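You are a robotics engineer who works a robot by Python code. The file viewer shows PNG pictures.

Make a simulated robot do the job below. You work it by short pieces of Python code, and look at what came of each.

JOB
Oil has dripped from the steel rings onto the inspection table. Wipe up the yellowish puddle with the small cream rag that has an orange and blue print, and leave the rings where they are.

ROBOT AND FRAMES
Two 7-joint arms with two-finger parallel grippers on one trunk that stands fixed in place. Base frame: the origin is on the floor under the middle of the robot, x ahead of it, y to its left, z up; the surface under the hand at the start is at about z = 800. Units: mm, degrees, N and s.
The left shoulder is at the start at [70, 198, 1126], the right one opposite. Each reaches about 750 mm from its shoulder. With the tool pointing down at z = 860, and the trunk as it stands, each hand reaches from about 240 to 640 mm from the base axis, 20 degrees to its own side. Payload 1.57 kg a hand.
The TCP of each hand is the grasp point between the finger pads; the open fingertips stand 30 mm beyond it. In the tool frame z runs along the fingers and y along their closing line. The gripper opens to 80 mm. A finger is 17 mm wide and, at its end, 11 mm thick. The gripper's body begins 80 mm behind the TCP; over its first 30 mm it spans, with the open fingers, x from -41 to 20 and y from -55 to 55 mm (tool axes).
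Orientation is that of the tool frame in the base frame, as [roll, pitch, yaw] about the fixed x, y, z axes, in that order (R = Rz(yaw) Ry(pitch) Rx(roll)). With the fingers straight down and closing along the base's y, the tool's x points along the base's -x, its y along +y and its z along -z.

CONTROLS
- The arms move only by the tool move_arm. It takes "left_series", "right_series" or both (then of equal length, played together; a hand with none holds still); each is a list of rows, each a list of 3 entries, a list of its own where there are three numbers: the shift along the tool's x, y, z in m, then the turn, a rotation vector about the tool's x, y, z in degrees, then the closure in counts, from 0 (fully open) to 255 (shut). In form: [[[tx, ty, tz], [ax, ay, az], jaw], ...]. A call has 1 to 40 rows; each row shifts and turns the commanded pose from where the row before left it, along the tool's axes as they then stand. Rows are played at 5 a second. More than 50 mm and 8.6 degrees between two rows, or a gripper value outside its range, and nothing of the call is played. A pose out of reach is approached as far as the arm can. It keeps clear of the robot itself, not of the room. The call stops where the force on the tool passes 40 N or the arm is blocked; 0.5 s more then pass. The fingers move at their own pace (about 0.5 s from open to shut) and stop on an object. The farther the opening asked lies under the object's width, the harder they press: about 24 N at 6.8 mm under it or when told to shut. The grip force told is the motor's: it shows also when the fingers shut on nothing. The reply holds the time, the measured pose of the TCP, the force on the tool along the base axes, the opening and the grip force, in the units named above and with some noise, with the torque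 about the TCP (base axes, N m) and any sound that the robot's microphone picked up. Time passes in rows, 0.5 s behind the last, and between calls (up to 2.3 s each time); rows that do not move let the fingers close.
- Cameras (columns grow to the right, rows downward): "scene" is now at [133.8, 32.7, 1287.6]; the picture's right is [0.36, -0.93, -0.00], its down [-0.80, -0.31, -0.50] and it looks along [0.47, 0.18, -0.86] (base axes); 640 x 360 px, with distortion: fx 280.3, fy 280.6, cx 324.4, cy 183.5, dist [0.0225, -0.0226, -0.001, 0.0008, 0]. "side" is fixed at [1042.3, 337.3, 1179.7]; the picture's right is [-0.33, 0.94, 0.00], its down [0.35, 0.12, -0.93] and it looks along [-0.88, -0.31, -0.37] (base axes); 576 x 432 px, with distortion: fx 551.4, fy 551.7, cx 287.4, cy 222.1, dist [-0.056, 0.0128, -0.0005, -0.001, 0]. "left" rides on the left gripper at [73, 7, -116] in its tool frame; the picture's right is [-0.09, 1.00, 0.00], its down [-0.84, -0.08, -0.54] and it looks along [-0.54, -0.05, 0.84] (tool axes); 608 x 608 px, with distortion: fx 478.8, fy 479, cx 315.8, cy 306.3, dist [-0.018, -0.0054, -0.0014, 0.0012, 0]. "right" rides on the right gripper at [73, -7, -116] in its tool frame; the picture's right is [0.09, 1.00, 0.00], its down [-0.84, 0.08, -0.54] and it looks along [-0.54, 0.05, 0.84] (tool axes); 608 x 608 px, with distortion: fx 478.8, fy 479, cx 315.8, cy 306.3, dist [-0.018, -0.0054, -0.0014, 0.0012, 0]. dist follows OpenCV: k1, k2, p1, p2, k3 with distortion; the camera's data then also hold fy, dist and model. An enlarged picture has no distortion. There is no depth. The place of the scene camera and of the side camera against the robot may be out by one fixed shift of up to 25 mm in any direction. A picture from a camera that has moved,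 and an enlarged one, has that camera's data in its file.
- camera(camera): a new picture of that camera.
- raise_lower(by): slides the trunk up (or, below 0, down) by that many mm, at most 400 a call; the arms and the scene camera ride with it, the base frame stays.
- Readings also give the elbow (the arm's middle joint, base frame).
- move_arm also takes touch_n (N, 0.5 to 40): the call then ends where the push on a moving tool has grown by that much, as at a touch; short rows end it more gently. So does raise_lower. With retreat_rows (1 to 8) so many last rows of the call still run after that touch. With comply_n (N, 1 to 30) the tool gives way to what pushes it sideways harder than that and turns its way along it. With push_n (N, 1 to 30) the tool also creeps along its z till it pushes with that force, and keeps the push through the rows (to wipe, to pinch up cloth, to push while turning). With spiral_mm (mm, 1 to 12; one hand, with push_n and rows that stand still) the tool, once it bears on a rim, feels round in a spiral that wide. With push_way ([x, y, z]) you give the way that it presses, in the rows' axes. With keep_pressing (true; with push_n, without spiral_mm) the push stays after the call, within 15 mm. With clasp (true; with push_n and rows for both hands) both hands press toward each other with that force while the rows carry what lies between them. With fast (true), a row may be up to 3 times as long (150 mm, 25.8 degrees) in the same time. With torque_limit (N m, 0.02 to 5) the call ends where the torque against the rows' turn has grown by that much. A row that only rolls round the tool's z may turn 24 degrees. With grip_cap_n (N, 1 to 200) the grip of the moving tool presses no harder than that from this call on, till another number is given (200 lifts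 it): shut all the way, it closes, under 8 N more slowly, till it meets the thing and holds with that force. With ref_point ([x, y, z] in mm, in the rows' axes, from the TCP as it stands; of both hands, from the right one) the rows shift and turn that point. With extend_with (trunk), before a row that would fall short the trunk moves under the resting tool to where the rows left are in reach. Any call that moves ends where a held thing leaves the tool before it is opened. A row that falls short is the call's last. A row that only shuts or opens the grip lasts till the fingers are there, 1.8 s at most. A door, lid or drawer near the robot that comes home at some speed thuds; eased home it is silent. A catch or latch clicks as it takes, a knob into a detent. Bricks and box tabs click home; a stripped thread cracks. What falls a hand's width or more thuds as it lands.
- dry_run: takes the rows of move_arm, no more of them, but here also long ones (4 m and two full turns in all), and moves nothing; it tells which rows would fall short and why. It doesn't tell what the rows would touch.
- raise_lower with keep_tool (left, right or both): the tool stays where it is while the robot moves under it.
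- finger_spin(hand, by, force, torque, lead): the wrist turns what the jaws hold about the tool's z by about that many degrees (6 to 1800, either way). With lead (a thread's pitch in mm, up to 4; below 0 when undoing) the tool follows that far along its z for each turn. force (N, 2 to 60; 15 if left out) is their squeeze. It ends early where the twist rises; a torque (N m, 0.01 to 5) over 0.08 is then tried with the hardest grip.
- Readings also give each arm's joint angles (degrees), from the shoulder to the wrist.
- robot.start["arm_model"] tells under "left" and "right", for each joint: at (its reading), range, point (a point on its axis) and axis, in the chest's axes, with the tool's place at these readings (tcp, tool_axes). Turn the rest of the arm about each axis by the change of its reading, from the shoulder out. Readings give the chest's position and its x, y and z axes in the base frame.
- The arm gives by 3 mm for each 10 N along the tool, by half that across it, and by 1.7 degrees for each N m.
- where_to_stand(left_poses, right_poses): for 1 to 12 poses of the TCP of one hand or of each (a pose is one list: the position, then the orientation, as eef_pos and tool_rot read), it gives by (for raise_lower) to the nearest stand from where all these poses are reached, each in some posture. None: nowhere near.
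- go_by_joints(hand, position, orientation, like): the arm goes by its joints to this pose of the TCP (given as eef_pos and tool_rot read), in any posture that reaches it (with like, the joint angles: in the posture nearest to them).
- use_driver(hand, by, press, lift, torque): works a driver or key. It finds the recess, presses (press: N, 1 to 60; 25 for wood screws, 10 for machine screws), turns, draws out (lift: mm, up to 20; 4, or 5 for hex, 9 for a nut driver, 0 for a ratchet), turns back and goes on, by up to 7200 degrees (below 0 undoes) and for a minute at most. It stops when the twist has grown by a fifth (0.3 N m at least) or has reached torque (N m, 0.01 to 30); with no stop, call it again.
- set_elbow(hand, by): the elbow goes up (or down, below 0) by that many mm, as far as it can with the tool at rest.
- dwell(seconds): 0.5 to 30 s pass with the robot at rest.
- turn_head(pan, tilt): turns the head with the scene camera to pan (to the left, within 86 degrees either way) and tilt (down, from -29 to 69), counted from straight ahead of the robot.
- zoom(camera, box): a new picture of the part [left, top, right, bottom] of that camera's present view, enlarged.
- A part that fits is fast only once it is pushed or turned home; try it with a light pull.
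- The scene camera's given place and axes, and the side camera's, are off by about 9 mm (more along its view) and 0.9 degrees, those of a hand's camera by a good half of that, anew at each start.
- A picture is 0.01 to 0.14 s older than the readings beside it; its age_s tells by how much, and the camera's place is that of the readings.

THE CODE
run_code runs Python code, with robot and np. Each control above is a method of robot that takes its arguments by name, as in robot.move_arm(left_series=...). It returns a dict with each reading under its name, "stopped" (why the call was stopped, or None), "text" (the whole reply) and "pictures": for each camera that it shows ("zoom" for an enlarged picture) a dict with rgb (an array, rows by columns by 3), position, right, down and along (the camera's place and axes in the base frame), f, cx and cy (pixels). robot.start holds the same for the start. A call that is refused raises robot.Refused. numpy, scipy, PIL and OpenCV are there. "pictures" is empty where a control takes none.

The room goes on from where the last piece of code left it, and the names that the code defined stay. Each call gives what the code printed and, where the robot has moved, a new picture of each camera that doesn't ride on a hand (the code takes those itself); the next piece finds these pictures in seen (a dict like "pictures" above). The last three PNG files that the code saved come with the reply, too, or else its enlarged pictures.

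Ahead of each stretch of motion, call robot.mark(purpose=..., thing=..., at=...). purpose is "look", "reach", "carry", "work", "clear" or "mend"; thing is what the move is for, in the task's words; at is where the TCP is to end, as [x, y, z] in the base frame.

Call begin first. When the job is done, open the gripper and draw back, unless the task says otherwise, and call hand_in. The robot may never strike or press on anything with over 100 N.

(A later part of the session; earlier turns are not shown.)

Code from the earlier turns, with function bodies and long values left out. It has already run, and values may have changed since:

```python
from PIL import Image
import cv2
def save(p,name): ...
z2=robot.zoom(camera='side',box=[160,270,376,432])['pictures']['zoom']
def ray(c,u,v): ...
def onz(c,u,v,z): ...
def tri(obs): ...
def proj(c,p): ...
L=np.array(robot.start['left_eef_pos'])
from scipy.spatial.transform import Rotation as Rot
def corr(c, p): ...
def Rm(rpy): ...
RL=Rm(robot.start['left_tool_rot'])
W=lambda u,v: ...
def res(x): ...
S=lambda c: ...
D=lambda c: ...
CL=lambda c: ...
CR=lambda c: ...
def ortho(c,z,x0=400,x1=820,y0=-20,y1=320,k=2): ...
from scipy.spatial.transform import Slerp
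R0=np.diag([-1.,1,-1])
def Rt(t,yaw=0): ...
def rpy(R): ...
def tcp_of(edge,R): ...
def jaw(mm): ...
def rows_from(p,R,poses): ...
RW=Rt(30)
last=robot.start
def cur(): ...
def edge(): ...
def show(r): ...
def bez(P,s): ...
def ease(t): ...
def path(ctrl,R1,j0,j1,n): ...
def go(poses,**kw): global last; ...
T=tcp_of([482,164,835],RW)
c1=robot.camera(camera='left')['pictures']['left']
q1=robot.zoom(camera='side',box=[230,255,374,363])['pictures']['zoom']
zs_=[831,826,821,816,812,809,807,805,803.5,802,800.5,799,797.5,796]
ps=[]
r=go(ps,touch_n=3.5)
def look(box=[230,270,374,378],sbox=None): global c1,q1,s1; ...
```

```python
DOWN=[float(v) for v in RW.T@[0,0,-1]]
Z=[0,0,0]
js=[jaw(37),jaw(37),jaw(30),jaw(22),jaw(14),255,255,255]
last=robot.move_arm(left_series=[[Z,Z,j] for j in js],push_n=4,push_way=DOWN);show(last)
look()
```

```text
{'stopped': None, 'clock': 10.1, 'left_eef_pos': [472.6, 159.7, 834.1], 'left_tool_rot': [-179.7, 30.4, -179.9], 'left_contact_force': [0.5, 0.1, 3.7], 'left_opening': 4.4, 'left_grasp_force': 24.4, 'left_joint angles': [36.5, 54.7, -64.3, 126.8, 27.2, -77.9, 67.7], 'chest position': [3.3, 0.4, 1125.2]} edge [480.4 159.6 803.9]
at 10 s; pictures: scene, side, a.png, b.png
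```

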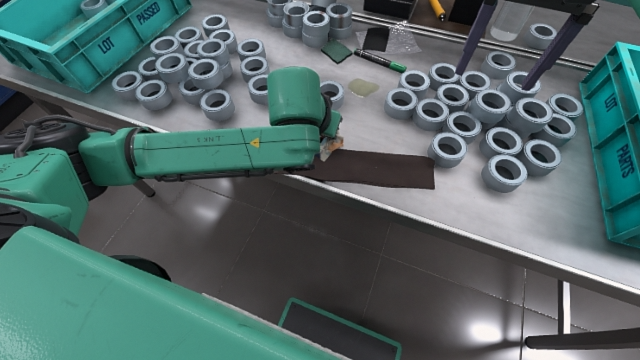

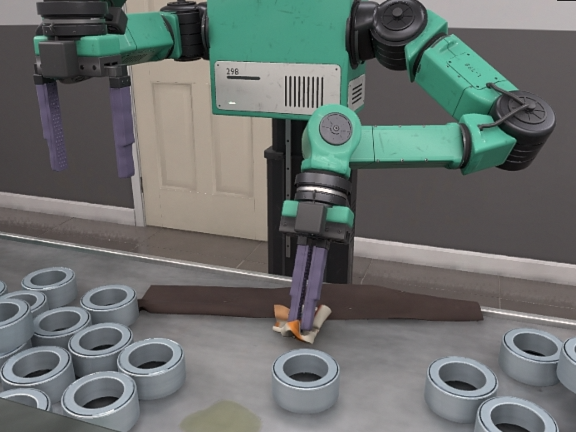

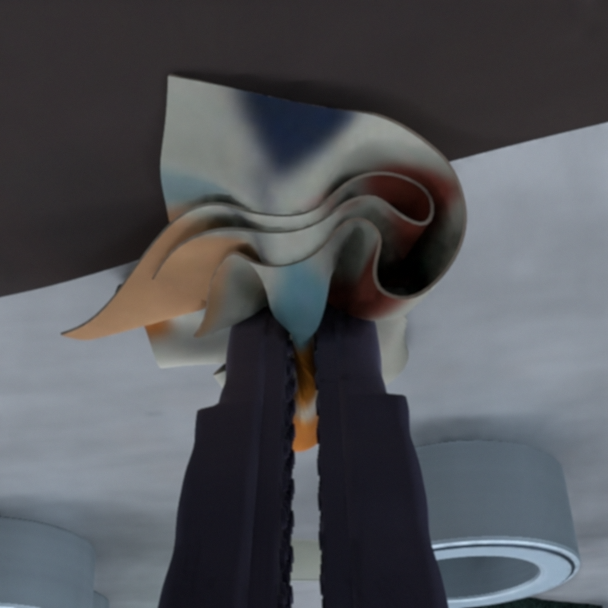

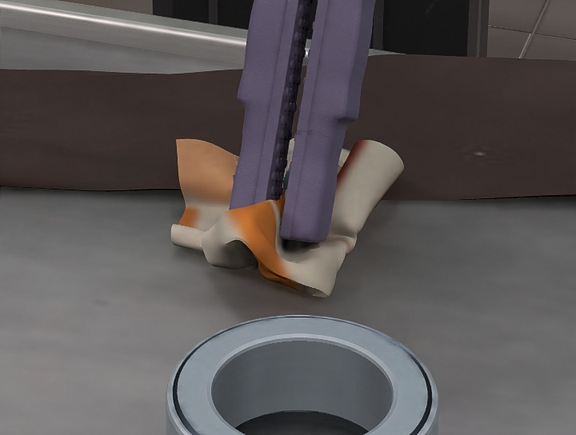

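```python
robot.mark(purpose='carry',thing='small cream rag',at=[float(v) for v in tcp_of([615,125,805],RW)])
p,_=cur()
T=tcp_of([520,140,850],RW)
r=go(path([p+[0,0,45],T],RW,255,255,8))
look(box=[210,255,354,363],sbox=[290,70,430,170])
```

```text
{'stopped': None, 'clock': 12.0, 'left_eef_pos': [513.7, 141.2, 877.0], 'left_tool_rot': [179.8, 29.9, 179.8], 'left_contact_force': [0.0, -0.8, 0.0], 'left_opening': 4.4, 'left_grasp_force': 24.8, 'left_joint angles': [46.0, 45.8, -61.6, 120.2, 34.7, -85.9, 63.1], 'chest position': [3.5, 0.6, 1125.4]} edge [521.3 141.3 846.8]
at 12 s; pictures: scene, side, a.png, b.png, c.png
```

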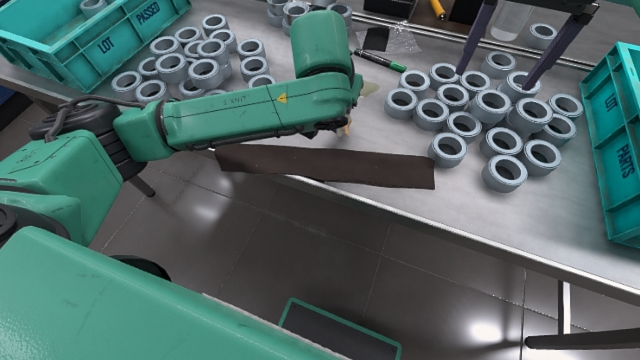

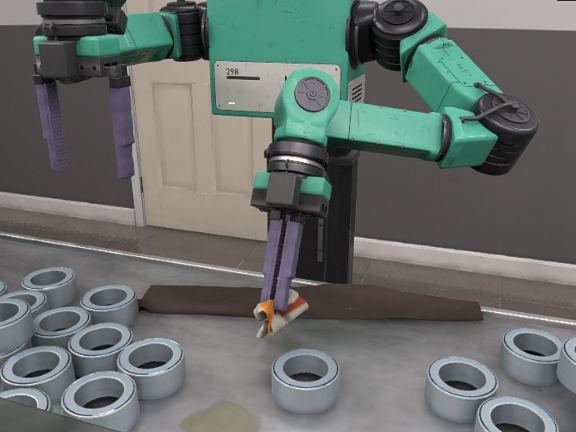

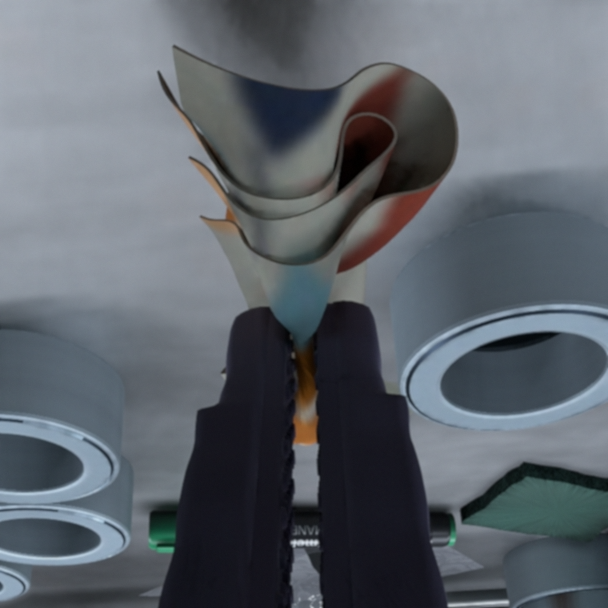

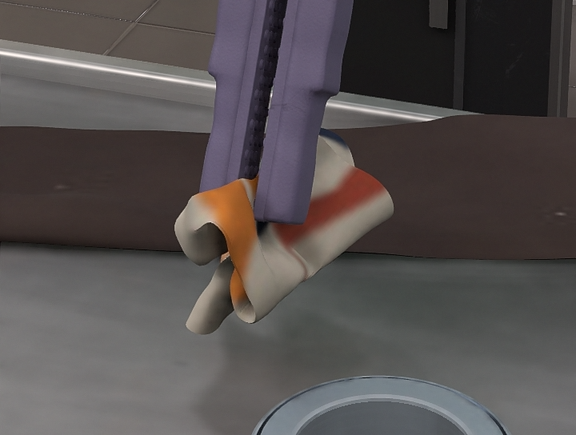

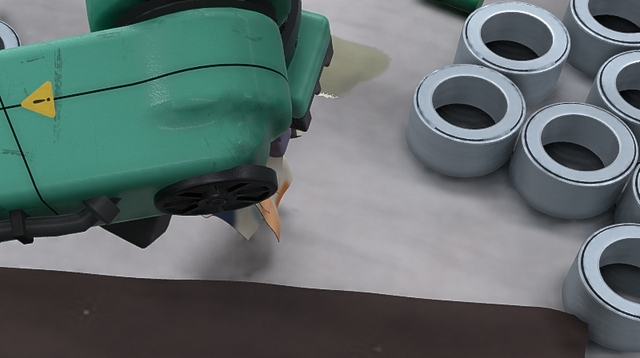

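```python
def yaw_of(y): return 5+(y-108)*0.42
R1=Rt(30,yaw_of(127))
T=tcp_of([626,127,807],R1)
robot.mark(purpose='carry',thing='small cream rag',at=[float(v) for v in T])
p,_=cur()
r=go(path([p+[45,-17,10],T+[-3,0,62],T+[0,0,40],T],R1,255,255,13))
look(box=[180,324,324,432],sbox=[310,50,450,150])
```

```text
{'stopped': None, 'clock': 15.0, 'left_eef_pos': [619.0, 125.2, 838.0], 'left_tool_rot': [179.7, 30.0, -167.3], 'left_contact_force': [-0.1, 0.2, 1.4], 'left_opening': 4.4, 'left_grasp_force': 24.2, 'left_joint angles': [56.0, 23.2, -67.4, 80.5, 30.9, -78.7, 65.8], 'chest position': [3.4, 0.0, 1127.3]} edge [626.4 127.  807.8]
at 15 s; pictures: scene, side, a.png, b.png, c.png
```

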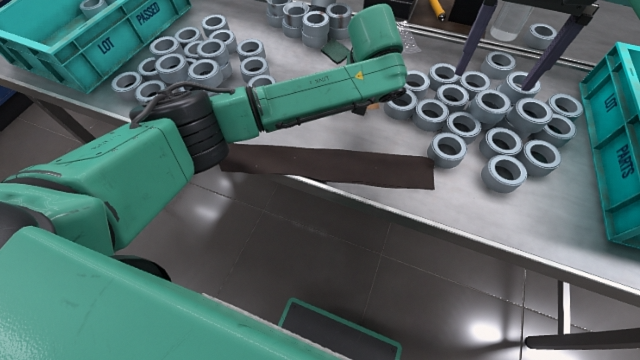

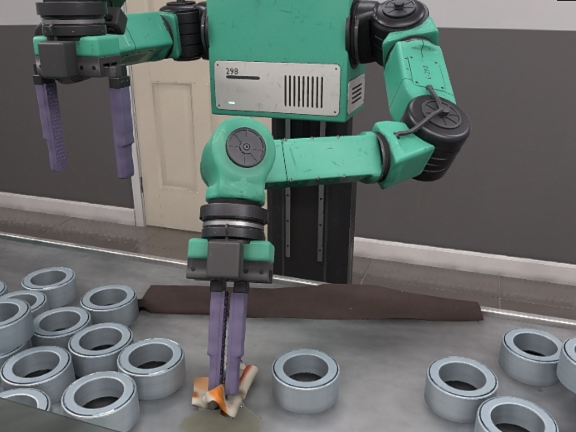

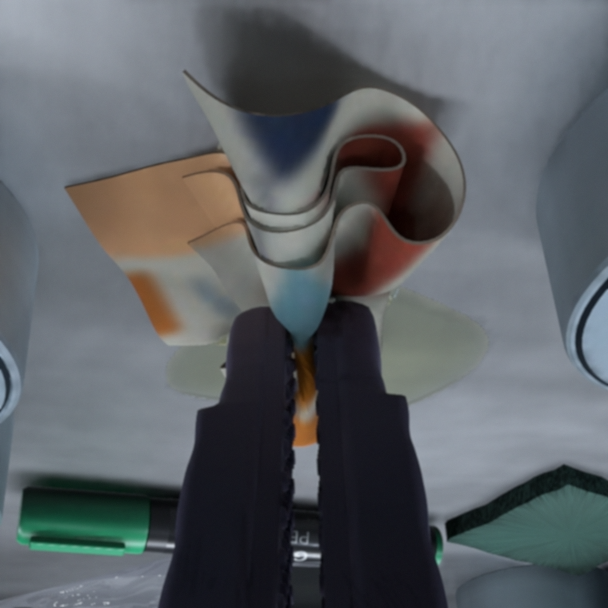

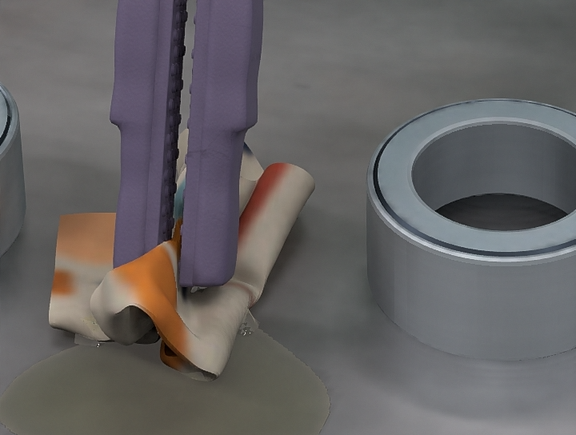

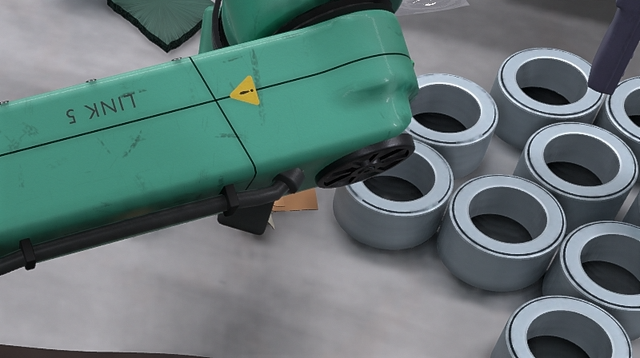

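```python
from scipy.interpolate import CubicSpline
def wipe_poses(way,n,lead=2):
    e=edge();P=np.array([e[:2]]+way,float)
    d=np.r_[0,np.cumsum(np.linalg.norm(np.diff(P,axis=0),axis=1))];cs=CubicSpline(d,P,bc_type='natural')
    print('length',d[-1])
    p,R=cur();out=[(p,R,255)]*lead
    for s_ in np.linspace(0,d[-1],n+1)[1:]:
        x,y=cs(s_);Q=Rt(30,yaw_of(y));out.append((tcp_of([x,y,e[2]],Q),Q,255))
    return out
ps=wipe_poses([[645,121],[665,114],[678,117],[682,135],[680,156],[668,166],[653,162],[641,150],[641,136],[654,131],[664,138],[660,146]],36)
p,R=cur();t=robot.dry_run(left_series=rows_from(p,R,ps))['text'];print(t)
if t.startswith('every'):
    robot.mark(purpose='work',thing='yellowish puddle',at=[float(v) for v in ps[-1][0]])
    r=go(ps,push_n=4,push_way=DOWN)
    look(box=[160,324,304,432],sbox=[310,50,450,150])
```

```text
length 190.79733675289054
every row is in reach
{'stopped': None, 'clock': 23.1, 'left_eef_pos': [652.8, 143.4, 833.1], 'left_tool_rot': [-179.6, 29.9, -158.7], 'left_contact_force': [1.5, 0.1, 4.0], 'left_opening': 4.4, 'left_grasp_force': 24.6, 'left_joint angles': [59.1, 15.1, -65.3, 62.9, 29.5, -75.7, 66.5], 'chest position': [3.2, -0.4, 1126.3]} edge [659.9 146.  802.9]
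at 23 s; pictures: scene, side, a.png, b.png, c.png
```

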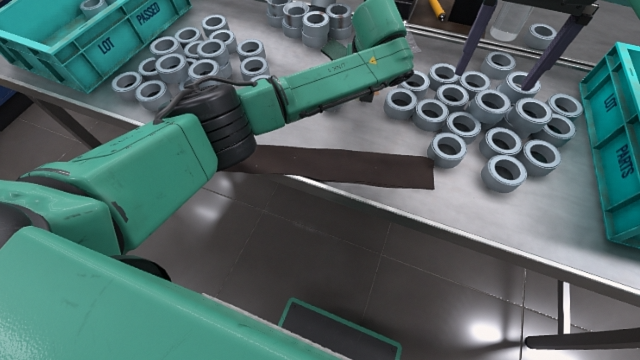

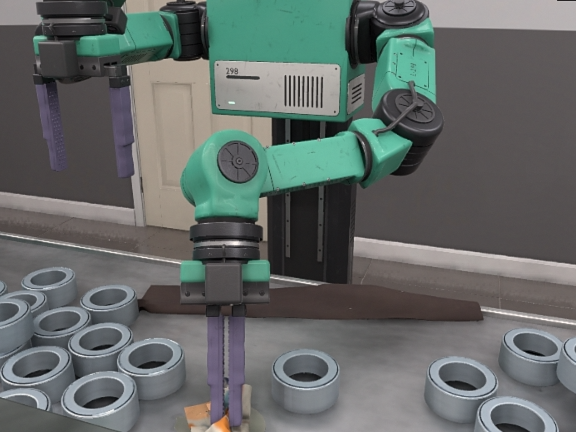

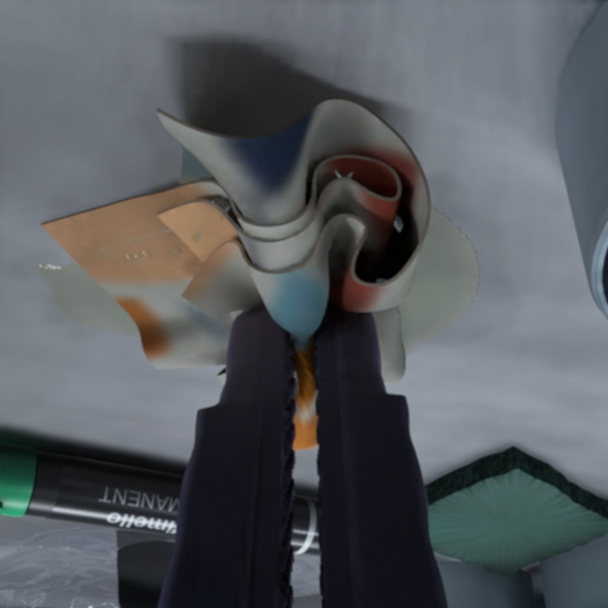

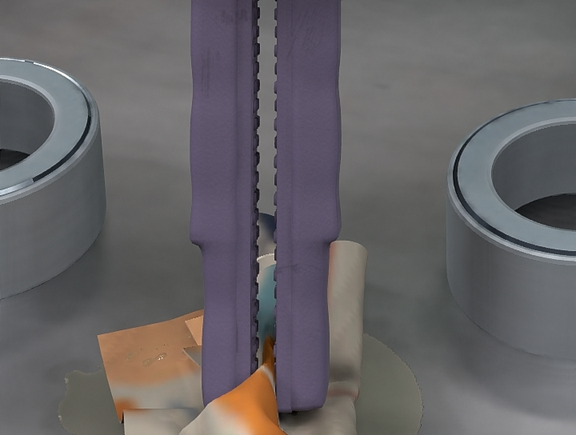

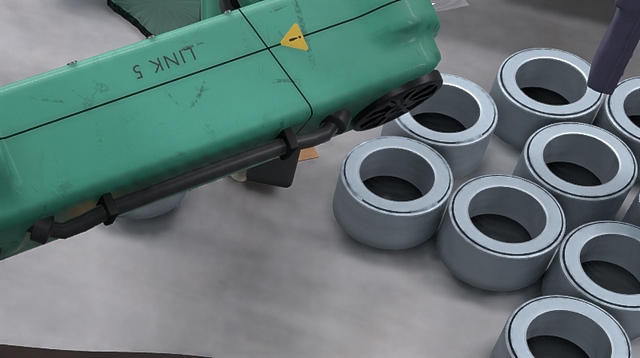

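```python
def omap(name='a.png'):
    global c1,zz,q1
    c1=robot.camera(camera='left')['pictures']['left']
    zz=robot.zoom(camera='left',box=[120,40,520,440])['pictures']['zoom']
    q1=robot.zoom(camera='side',box=[150,324,294,432])['pictures']['zoom']
    kw=dict(x0=570,x1=740,y0=50,y1=220,k=3.6)
    Image.fromarray(np.hstack([ortho(CL(zz),800,**kw),ortho(D(q1),800,**kw)])).save(name)
omap()
save(c1,'b.png')
```

```text
at 23 s; pictures: a.png, b.png
```

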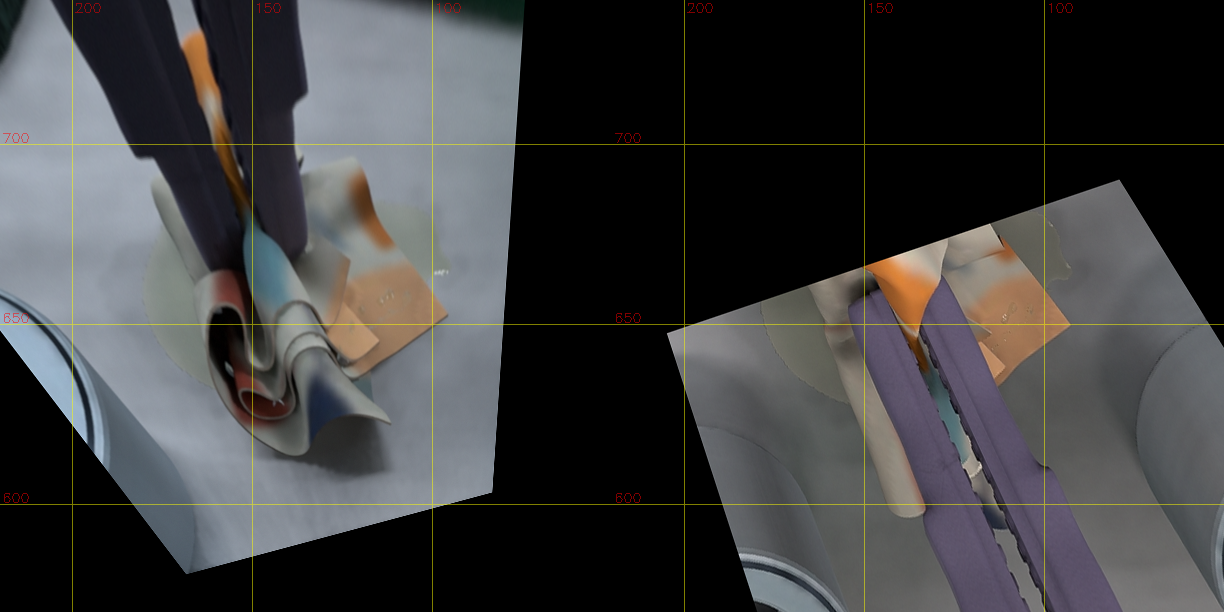

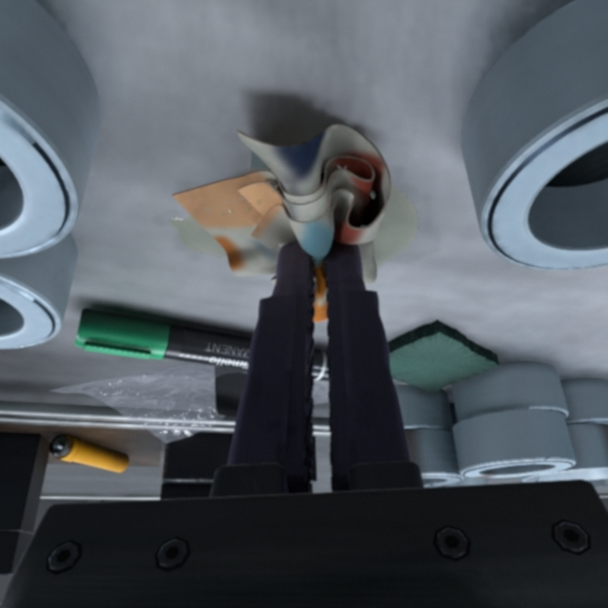

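```python
def samp(c,x,y,rad=3):
    u,v=np.round(proj(c,[x,y,800])).astype(int);m=c['rgb'][v-rad:v+rad+1,u-rad:u+rad+1].reshape(-1,3).mean(0);return m,round(float(np.log(m[1]/m[2])),3)
print('start',samp(D(z2),652,163),samp(D(z2),668,108),samp(D(z2),610,130))
print('now',samp(D(q1),648,170),samp(D(q1),672,102),samp(D(q1),640,190))
ps=wipe_poses([[660,162],[652,168],[640,160],[634,143],[638,126],[654,115],[668,108],[677,116],[678,138],[676,160],[666,171],[654,165],[650,145],[656,126],[666,116]],39,lead=1)
p,R=cur();t=robot.dry_run(left_series=rows_from(p,R,ps))['text'];print(t)
if t.startswith('every'):
    robot.mark(purpose='work',thing='yellowish puddle',at=[float(v) for v in ps[-1][0]])
    r=go(ps,push_n=5,push_way=DOWN)
    omap('c.png');save(zz,'a.png');save(q1,'b.png')
    print('now',samp(D(q1),648,170),samp(D(q1),650,150),samp(D(q1),640,190))
```

```text
start (array([118.2, 118. , 100.9]), 0.157) (array([110.9, 110. ,  95. ]), 0.146) (array([131.6, 130.7, 130.7]), 0.0)
now (array([103. , 104.1,  93.3]), 0.109) (array([96. , 94.8, 86.3]), 0.094) (array([120.8, 120.5, 123.6]), -0.025)
length 249.9234913053916
every row is in reach
{'stopped': None, 'clock': 31.5, 'left_eef_pos': [658.5, 115.6, 832.4], 'left_tool_rot': [179.7, 30.1, -171.6], 'left_contact_force': [-1.8, 0.7, 5.1], 'left_opening': 4.3, 'left_grasp_force': 24.1, 'left_joint angles': [58.5, 13.4, -63.6, 62.3, 30.6, -71.6, 54.1], 'chest position': [2.9, -0.1, 1126.3]} edge [666.1 116.9 802.2]
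now (array([109.9, 111.3,  99.8]), 0.109) (array([98. , 98.2, 87.9]), 0.111) (array([128.4, 128.2, 131.2]), -0.023)
at 32 s; pictures: scene, side, c.png, a.png, b.png
```

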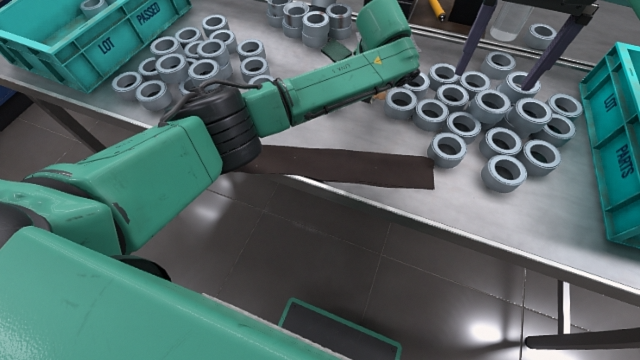

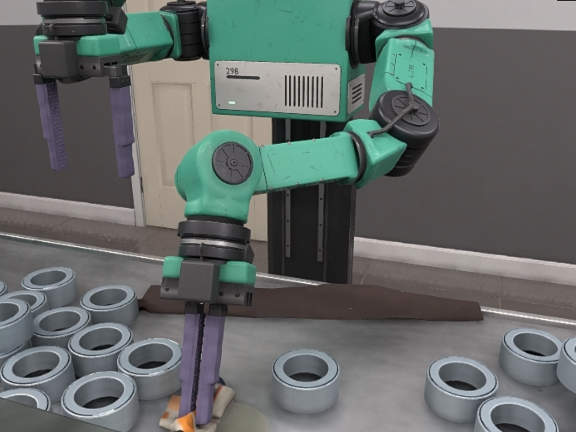

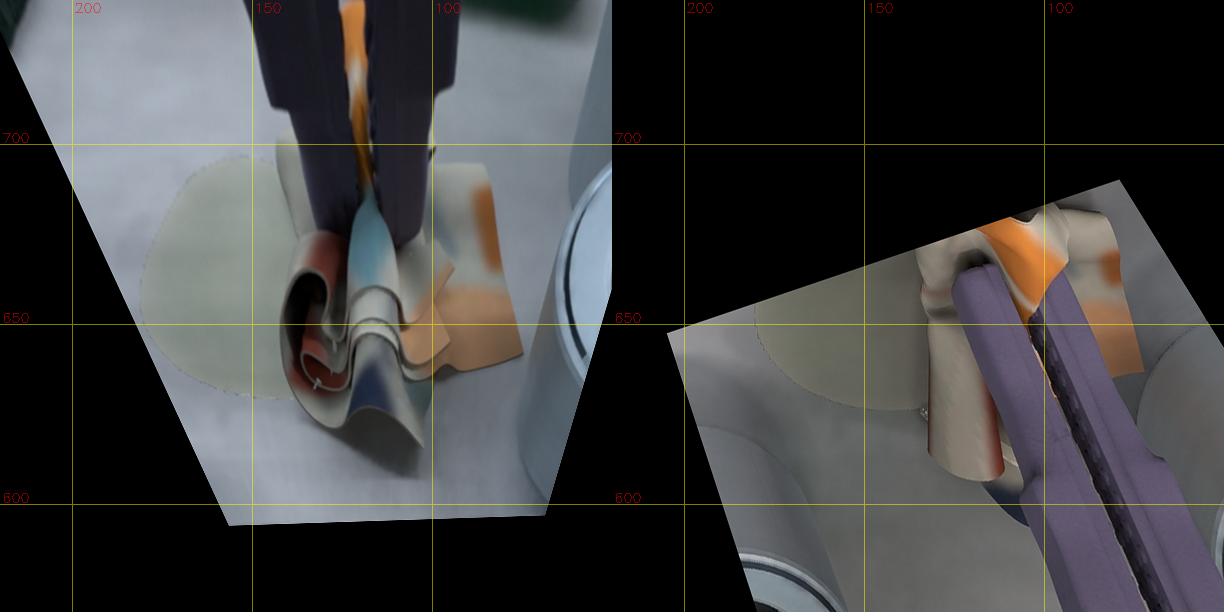

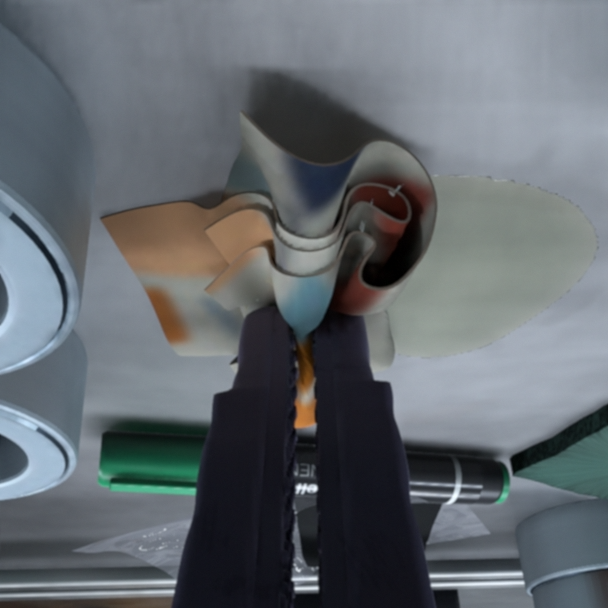

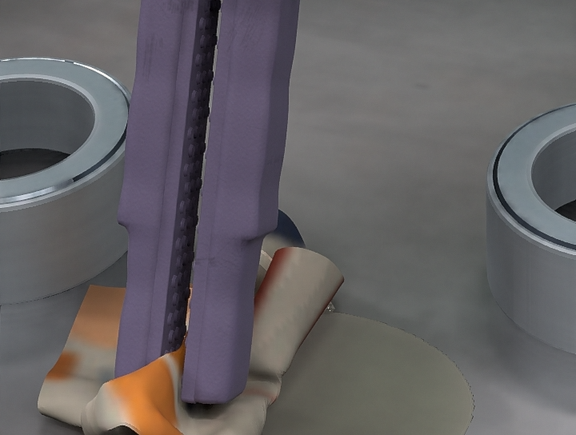

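```python
def snap():
    a=robot.zoom(camera='left',box=[170,60,530,420])['pictures']['zoom']
    b=robot.zoom(camera='side',box=[155,342,275,432])['pictures']['zoom']
    return a,b
A0,B0=snap()
last=robot.dwell(seconds=8);show(last)
A1,B1=snap()
for A,B in((A0,B0),(A1,B1)):
    print([samp(CL(A),*q,rad=6) for q in((655,170),(660,155),(685,155),(655,190))])
    print([samp(D(B),*q,rad=6) for q in((648,170),(650,150),(615,160))])
Image.fromarray(np.hstack([A0['rgb'],A1['rgb']])).save('a.png')
Image.fromarray(np.hstack([B0['rgb'],B1['rgb']])).save('b.png')
```

```text
{'stopped': None, 'clock': 39.7, 'left_eef_pos': [658.3, 115.6, 832.5], 'left_tool_rot': [179.6, 30.1, -171.6], 'left_contact_force': [-1.0, 0.4, 3.5], 'left_opening': 4.3, 'left_grasp_force': 23.1, 'left_joint angles': [58.5, 13.4, -63.6, 62.3, 30.6, -71.6, 54.0], 'chest position': [2.8, -0.2, 1126.3]} edge [665.9 116.9 802.3]
code14:3: RuntimeWarning: Mean of empty slice.
  u,v=np.round(proj(c,[x,y,800])).astype(int);m=c['rgb'][v-rad:v+rad+1,u-rad:u+rad+1].reshape(-1,3).mean(0);return m,round(float(np.log(m[1]/m[2])),3)
numpy/_core/_methods.py:136: RuntimeWarning: invalid value encountered in divide
  ret = um.true_divide(
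[(array([127.7, 136.6, 130.6]), 0.045), (array([134.9, 143.7, 136.8]), 0.049), (array([138.4, 147.2, 141.5]), 0.039), (array([nan, nan, nan]), nan)]
[(array([110.1, 110.8,  99.3]), 0.11), (array([97.5, 97.9, 87.7]), 0.11), (array([ 99.9, 102.8, 101.8]), 0.01)]
[(array([134.9, 143.7, 137.5]), 0.044), (array([141.7, 150.7, 143.7]), 0.048), (array([145.8, 154.9, 149. ]), 0.039), (array([nan, nan, nan]), nan)]
[(array([111.4, 112.4, 100.7]), 0.109), (array([98.5, 99.1, 88.6]), 0.112), (array([ 99.8, 102.6, 101.5]), 0.011)]
at 40 s; pictures: scene, side, a.png, b.png
```

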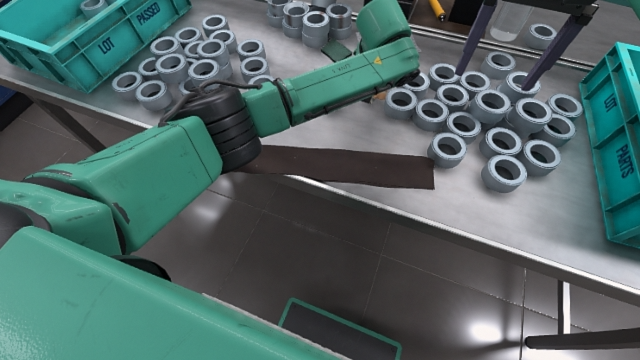

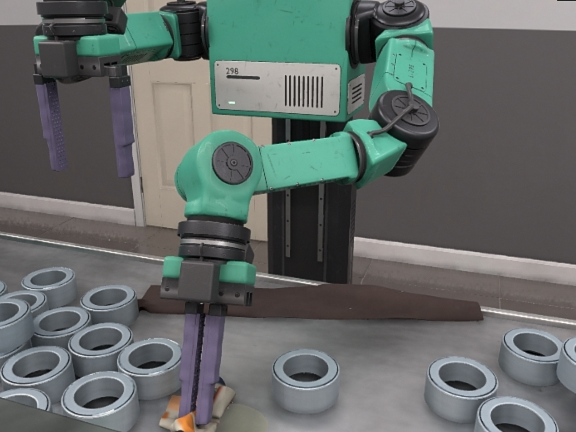

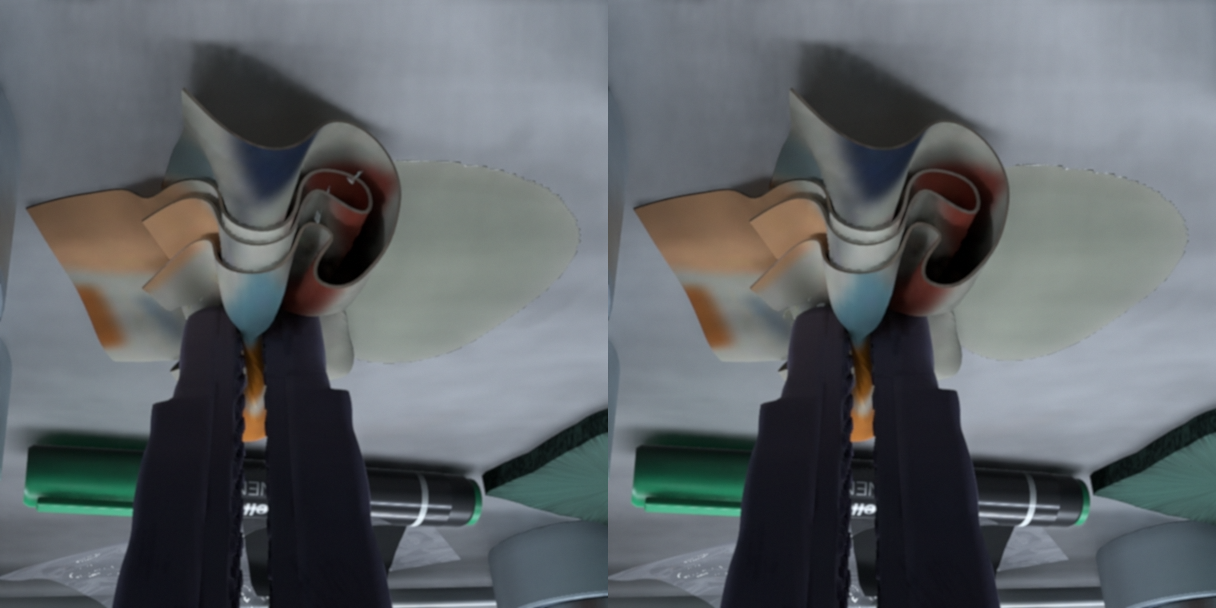

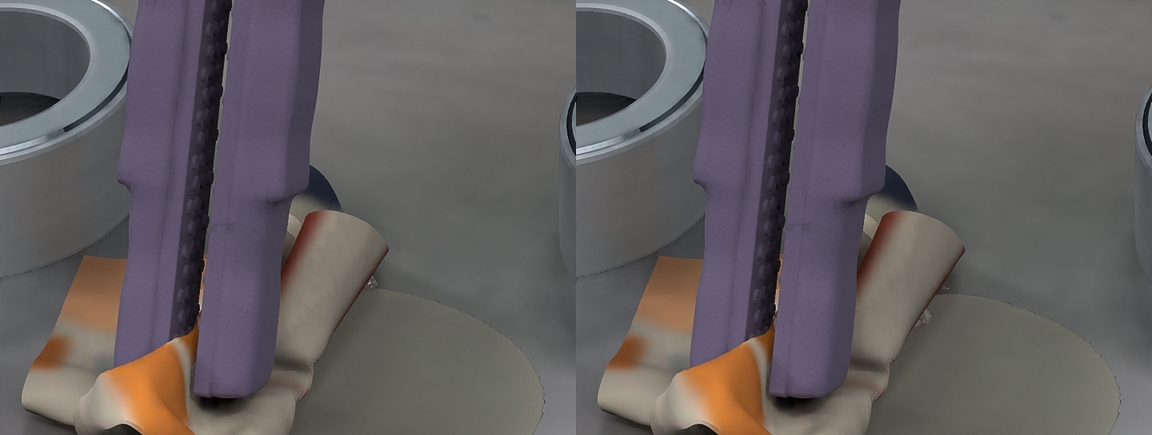

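```python
import os
print(sorted(os.listdir('.')))
kw=dict(x0=600,x1=720,y0=70,y1=200,k=4.5)
def yel(c,**kw):
    d=dict(c);f=cv2.GaussianBlur(c['rgb'].astype('f4'),(0,0),1.2)+1
    y=np.log((f[...,0]+f[...,1])/2/f[...,2]);d['rgb']=cv2.applyColorMap(np.clip((y+.15)/.35*255,0,255).astype('u1'),cv2.COLORMAP_TURBO)[...,::-1].copy()
    return ortho(d,800,**kw)
Image.fromarray(np.hstack([yel(CL(A0),**kw),yel(CL(A1),**kw)])).save('a.png')
Image.fromarray(np.hstack([yel(D(z2),**kw),yel(D(B0),**kw),yel(D(B1),**kw)])).save('b.png')
```

```text
['.link', '.mark', '.new', '.shown', 'a.png', 'b.png', 'c.png', 'now.json', 'pics', 'printed.txt']
at 40 s; pictures: a.png, b.png
```

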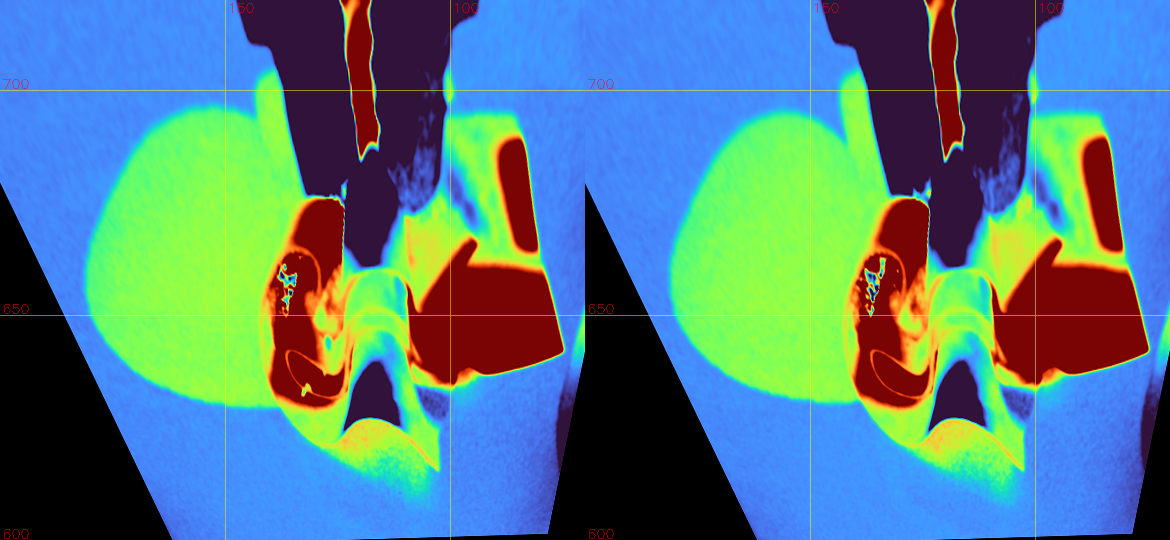

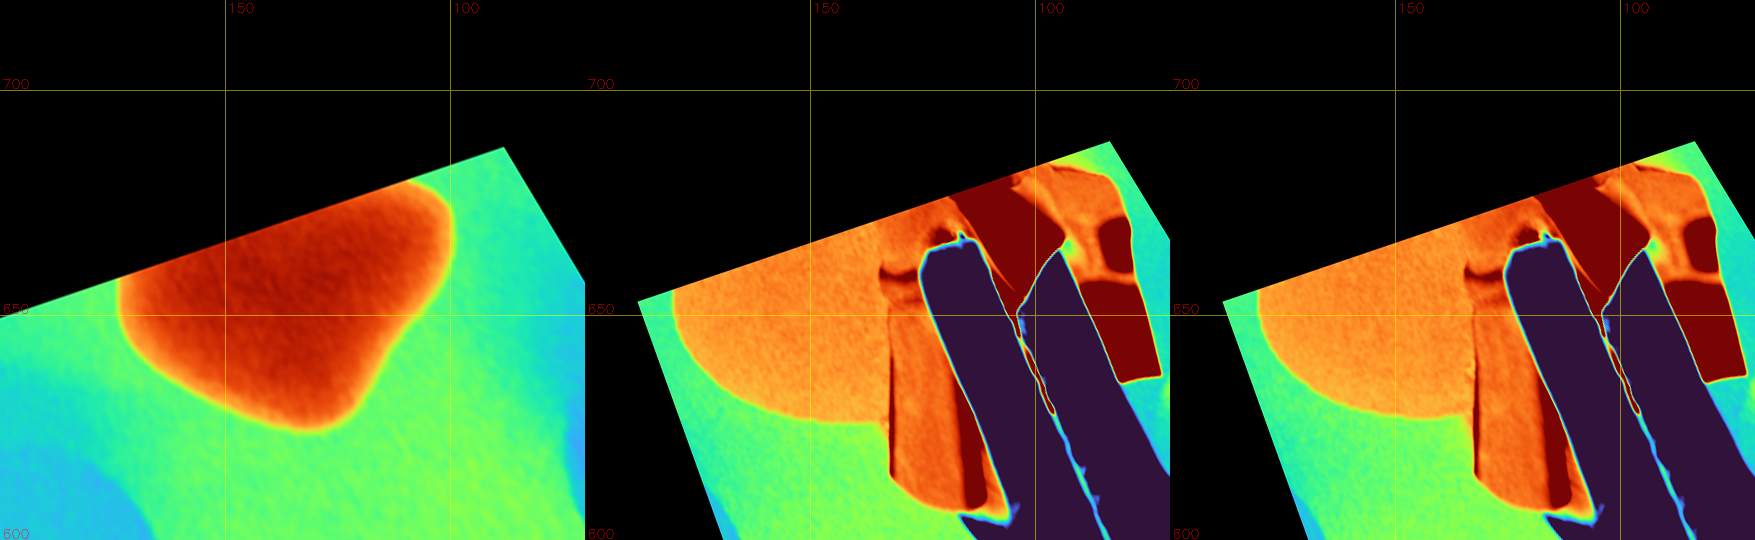

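```python
ps=wipe_poses([[670,135],[675,152],[672,165],[660,170]],39,lead=1)
robot.mark(purpose='work',thing='yellowish puddle',at=[float(v) for v in ps[-1][0]])
r=go(ps,push_n=4,push_way=DOWN)
def check():
    global A,B
    A=robot.zoom(camera='left',box=[90,30,530,470])['pictures']['zoom']
    B=robot.zoom(camera='side',box=[155,335,285,432])['pictures']['zoom']
    kw=dict(x0=590,x1=720,y0=70,y1=205,k=4.5)
    save(A,'a.png');save(B,'b.png')
    Image.fromarray(np.hstack([yel(CL(A),**kw),yel(D(B),**kw)])).save('c.png')
check()
```

```text
length 62.595151942422575
{'stopped': None, 'clock': 48.1, 'left_eef_pos': [653.8, 165.3, 831.8], 'left_tool_rot': [-179.6, 30.1, -149.2], 'left_contact_force': [0.5, -0.6, 3.2], 'left_opening': 4.3, 'left_grasp_force': 24.2, 'left_joint angles': [58.2, 12.4, -60.6, 57.8, 24.5, -78.5, 71.0], 'chest position': [3.5, -0.4, 1126.3]} edge [660.5 169.1 801.6]
at 48 s; pictures: scene, side, a.png, b.png, c.png
```

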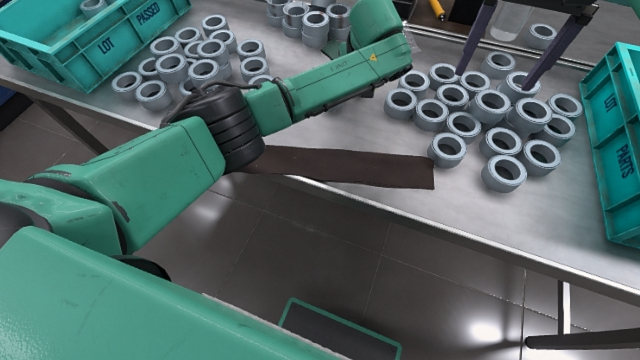

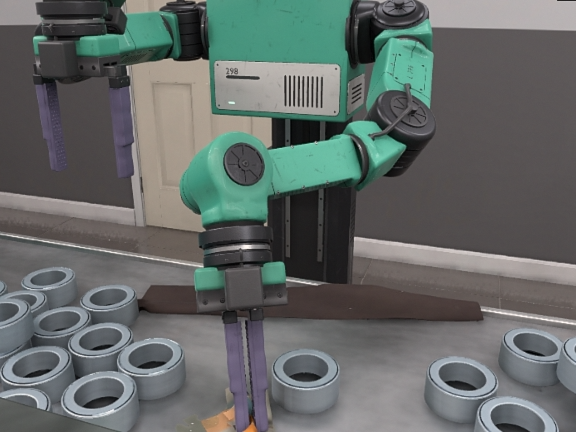

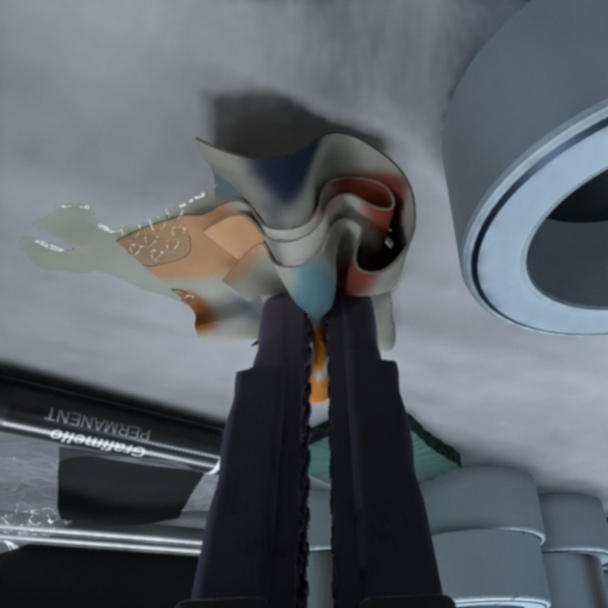

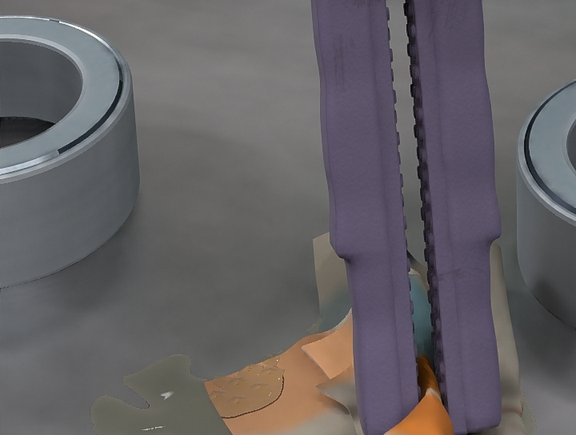

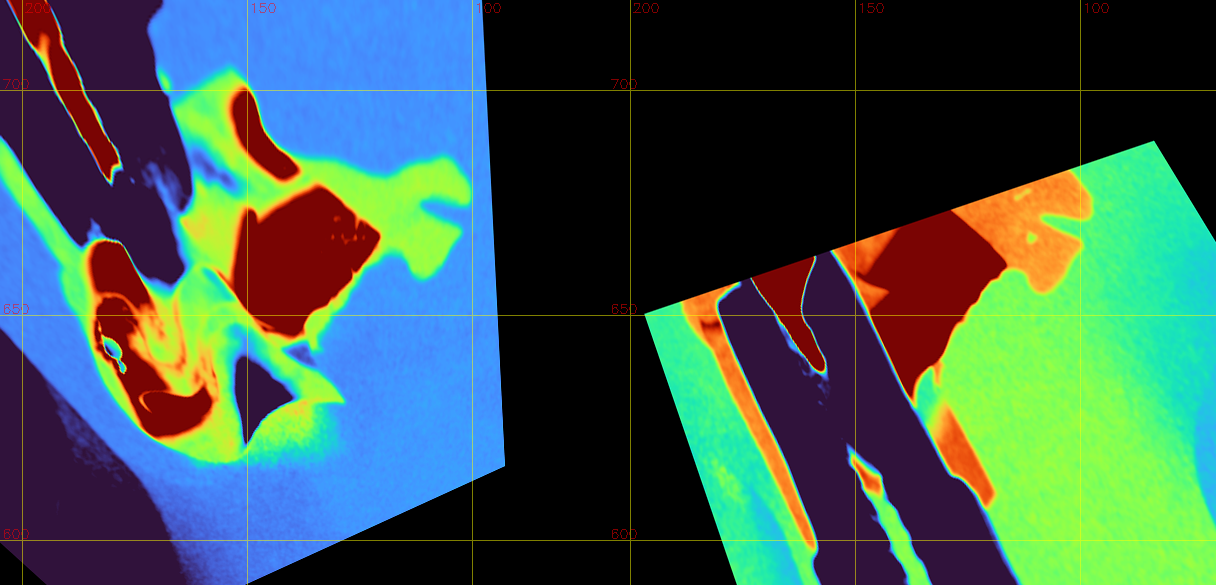

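```python
ps=wipe_poses([[680,166],[691,150],[693,130],[690,111]],39,lead=1)
p,R=cur();t=robot.dry_run(left_series=rows_from(p,R,ps))['text'];print(t)
if t.startswith('every'):
    robot.mark(purpose='work',thing='yellowish puddle',at=[float(v) for v in ps[-1][0]])
    r=go(ps,push_n=4,push_way=DOWN)
    check()
```

```text
length 78.47651183517179
every row is in reach
{'stopped': None, 'clock': 56.5, 'left_eef_pos': [683.0, 111.6, 833.6], 'left_tool_rot': [179.8, 29.7, -173.4], 'left_contact_force': [-0.3, 1.9, 3.6], 'left_opening': 4.3, 'left_grasp_force': 24.1, 'left_joint angles': [63.0, 5.6, -62.2, 46.1, 32.8, -65.9, 46.2], 'chest position': [3.2, -0.1, 1126.3]} edge [690.4 112.6 803.3]
at 57 s; pictures: scene, side, a.png, b.png, c.png
```

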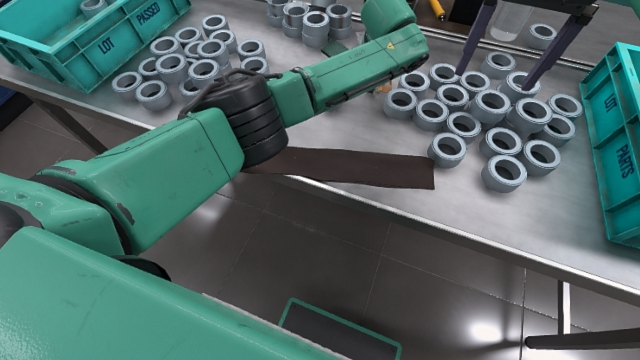

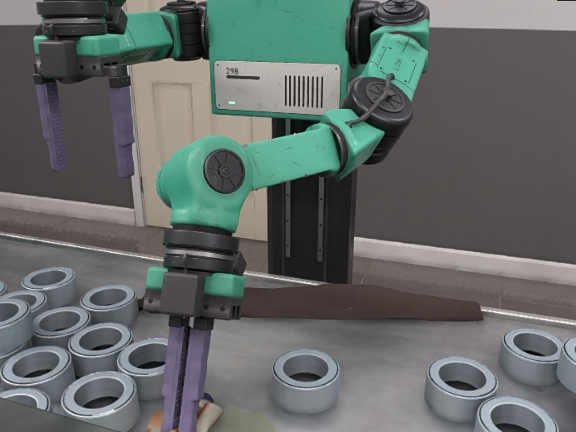

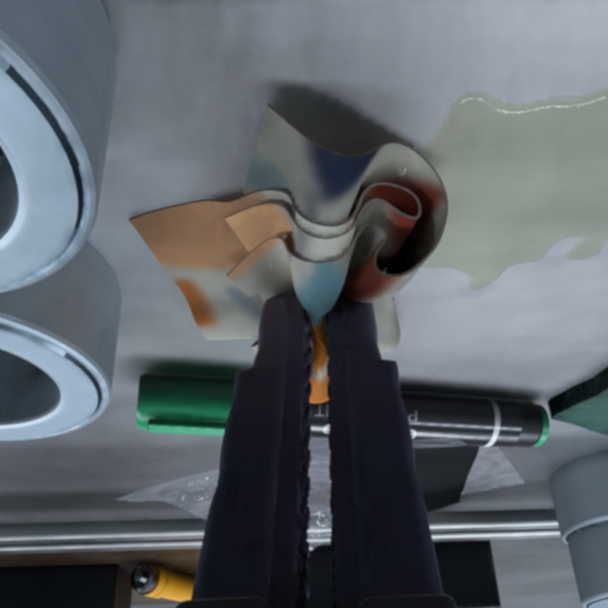

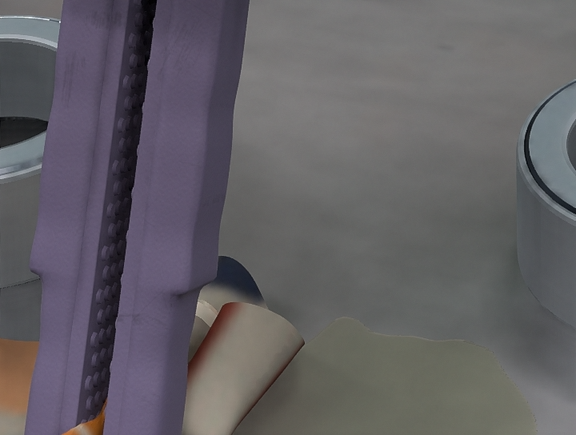

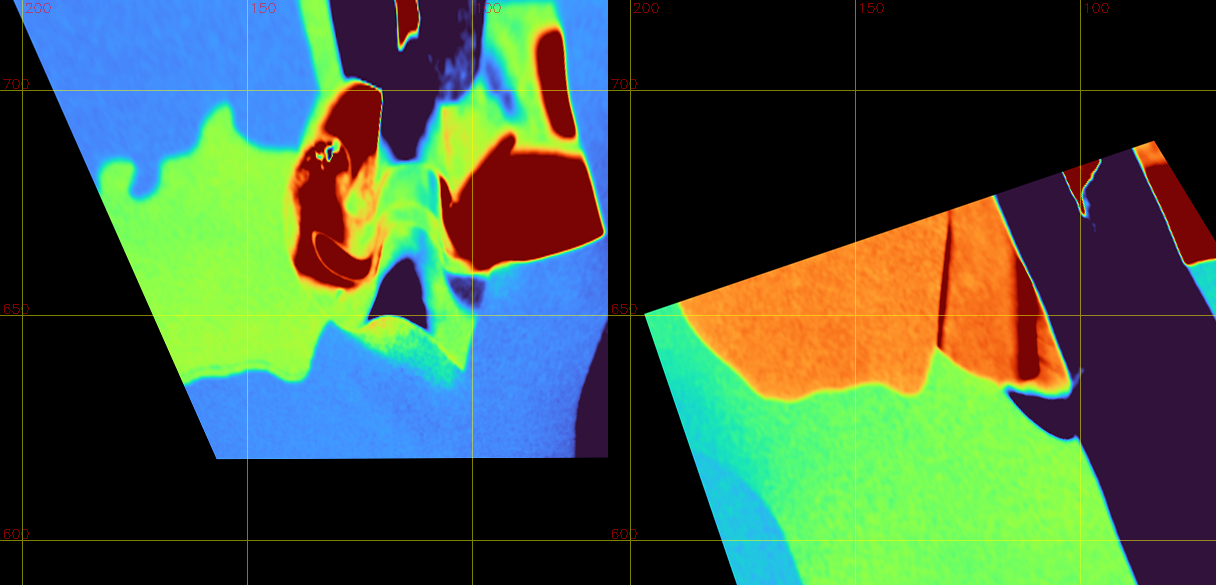

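```python
Aprev,Bprev=A,B
ps=wipe_poses([[672,116],[659,132],[656,150],[658,166]],39,lead=1)
robot.mark(purpose='work',thing='yellowish puddle',at=[float(v) for v in ps[-1][0]])
r=go(ps,push_n=3,push_way=DOWN)
check();A0,B0=A,B
last=robot.dwell(seconds=20);show(last)
check();A1,B1=A,B
kw=dict(x0=590,x1=720,y0=70,y1=205,k=4.5)
Image.fromarray(np.hstack([A0['rgb'],A1['rgb']])).save('a.png')
Image.fromarray(np.hstack([B0['rgb'],B1['rgb']])).save('b.png')
Image.fromarray(np.hstack([yel(CL(A0),**kw),yel(CL(A1),**kw)])).save('c.png')
```

```text
length 73.72481285392738
{'stopped': None, 'clock': 64.9, 'left_eef_pos': [650.6, 160.3, 832.7], 'left_tool_rot': [-179.9, 30.0, -150.9], 'left_contact_force': [-0.4, -1.9, 2.5], 'left_opening': 4.3, 'left_grasp_force': 24.2, 'left_joint angles': [56.4, 11.6, -57.6, 59.1, 21.9, -79.5, 68.9], 'chest position': [3.4, -0.4, 1126.3]} edge [657.3 164.  802.5]
{'stopped': None, 'clock': 84.9, 'left_eef_pos': [650.6, 160.3, 832.7], 'left_tool_rot': [-180.0, 30.0, -150.6], 'left_contact_force': [-0.7, -1.3, 2.9], 'left_opening': 4.3, 'left_grasp_force': 24.3, 'left_joint angles': [56.4, 11.6, -57.7, 59.0, 21.9, -79.5, 68.9], 'chest position': [3.4, -0.5, 1126.3]} edge [657.3 164.  802.5]
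at 85 s; pictures: scene, side, a.png, b.png, c.png
```

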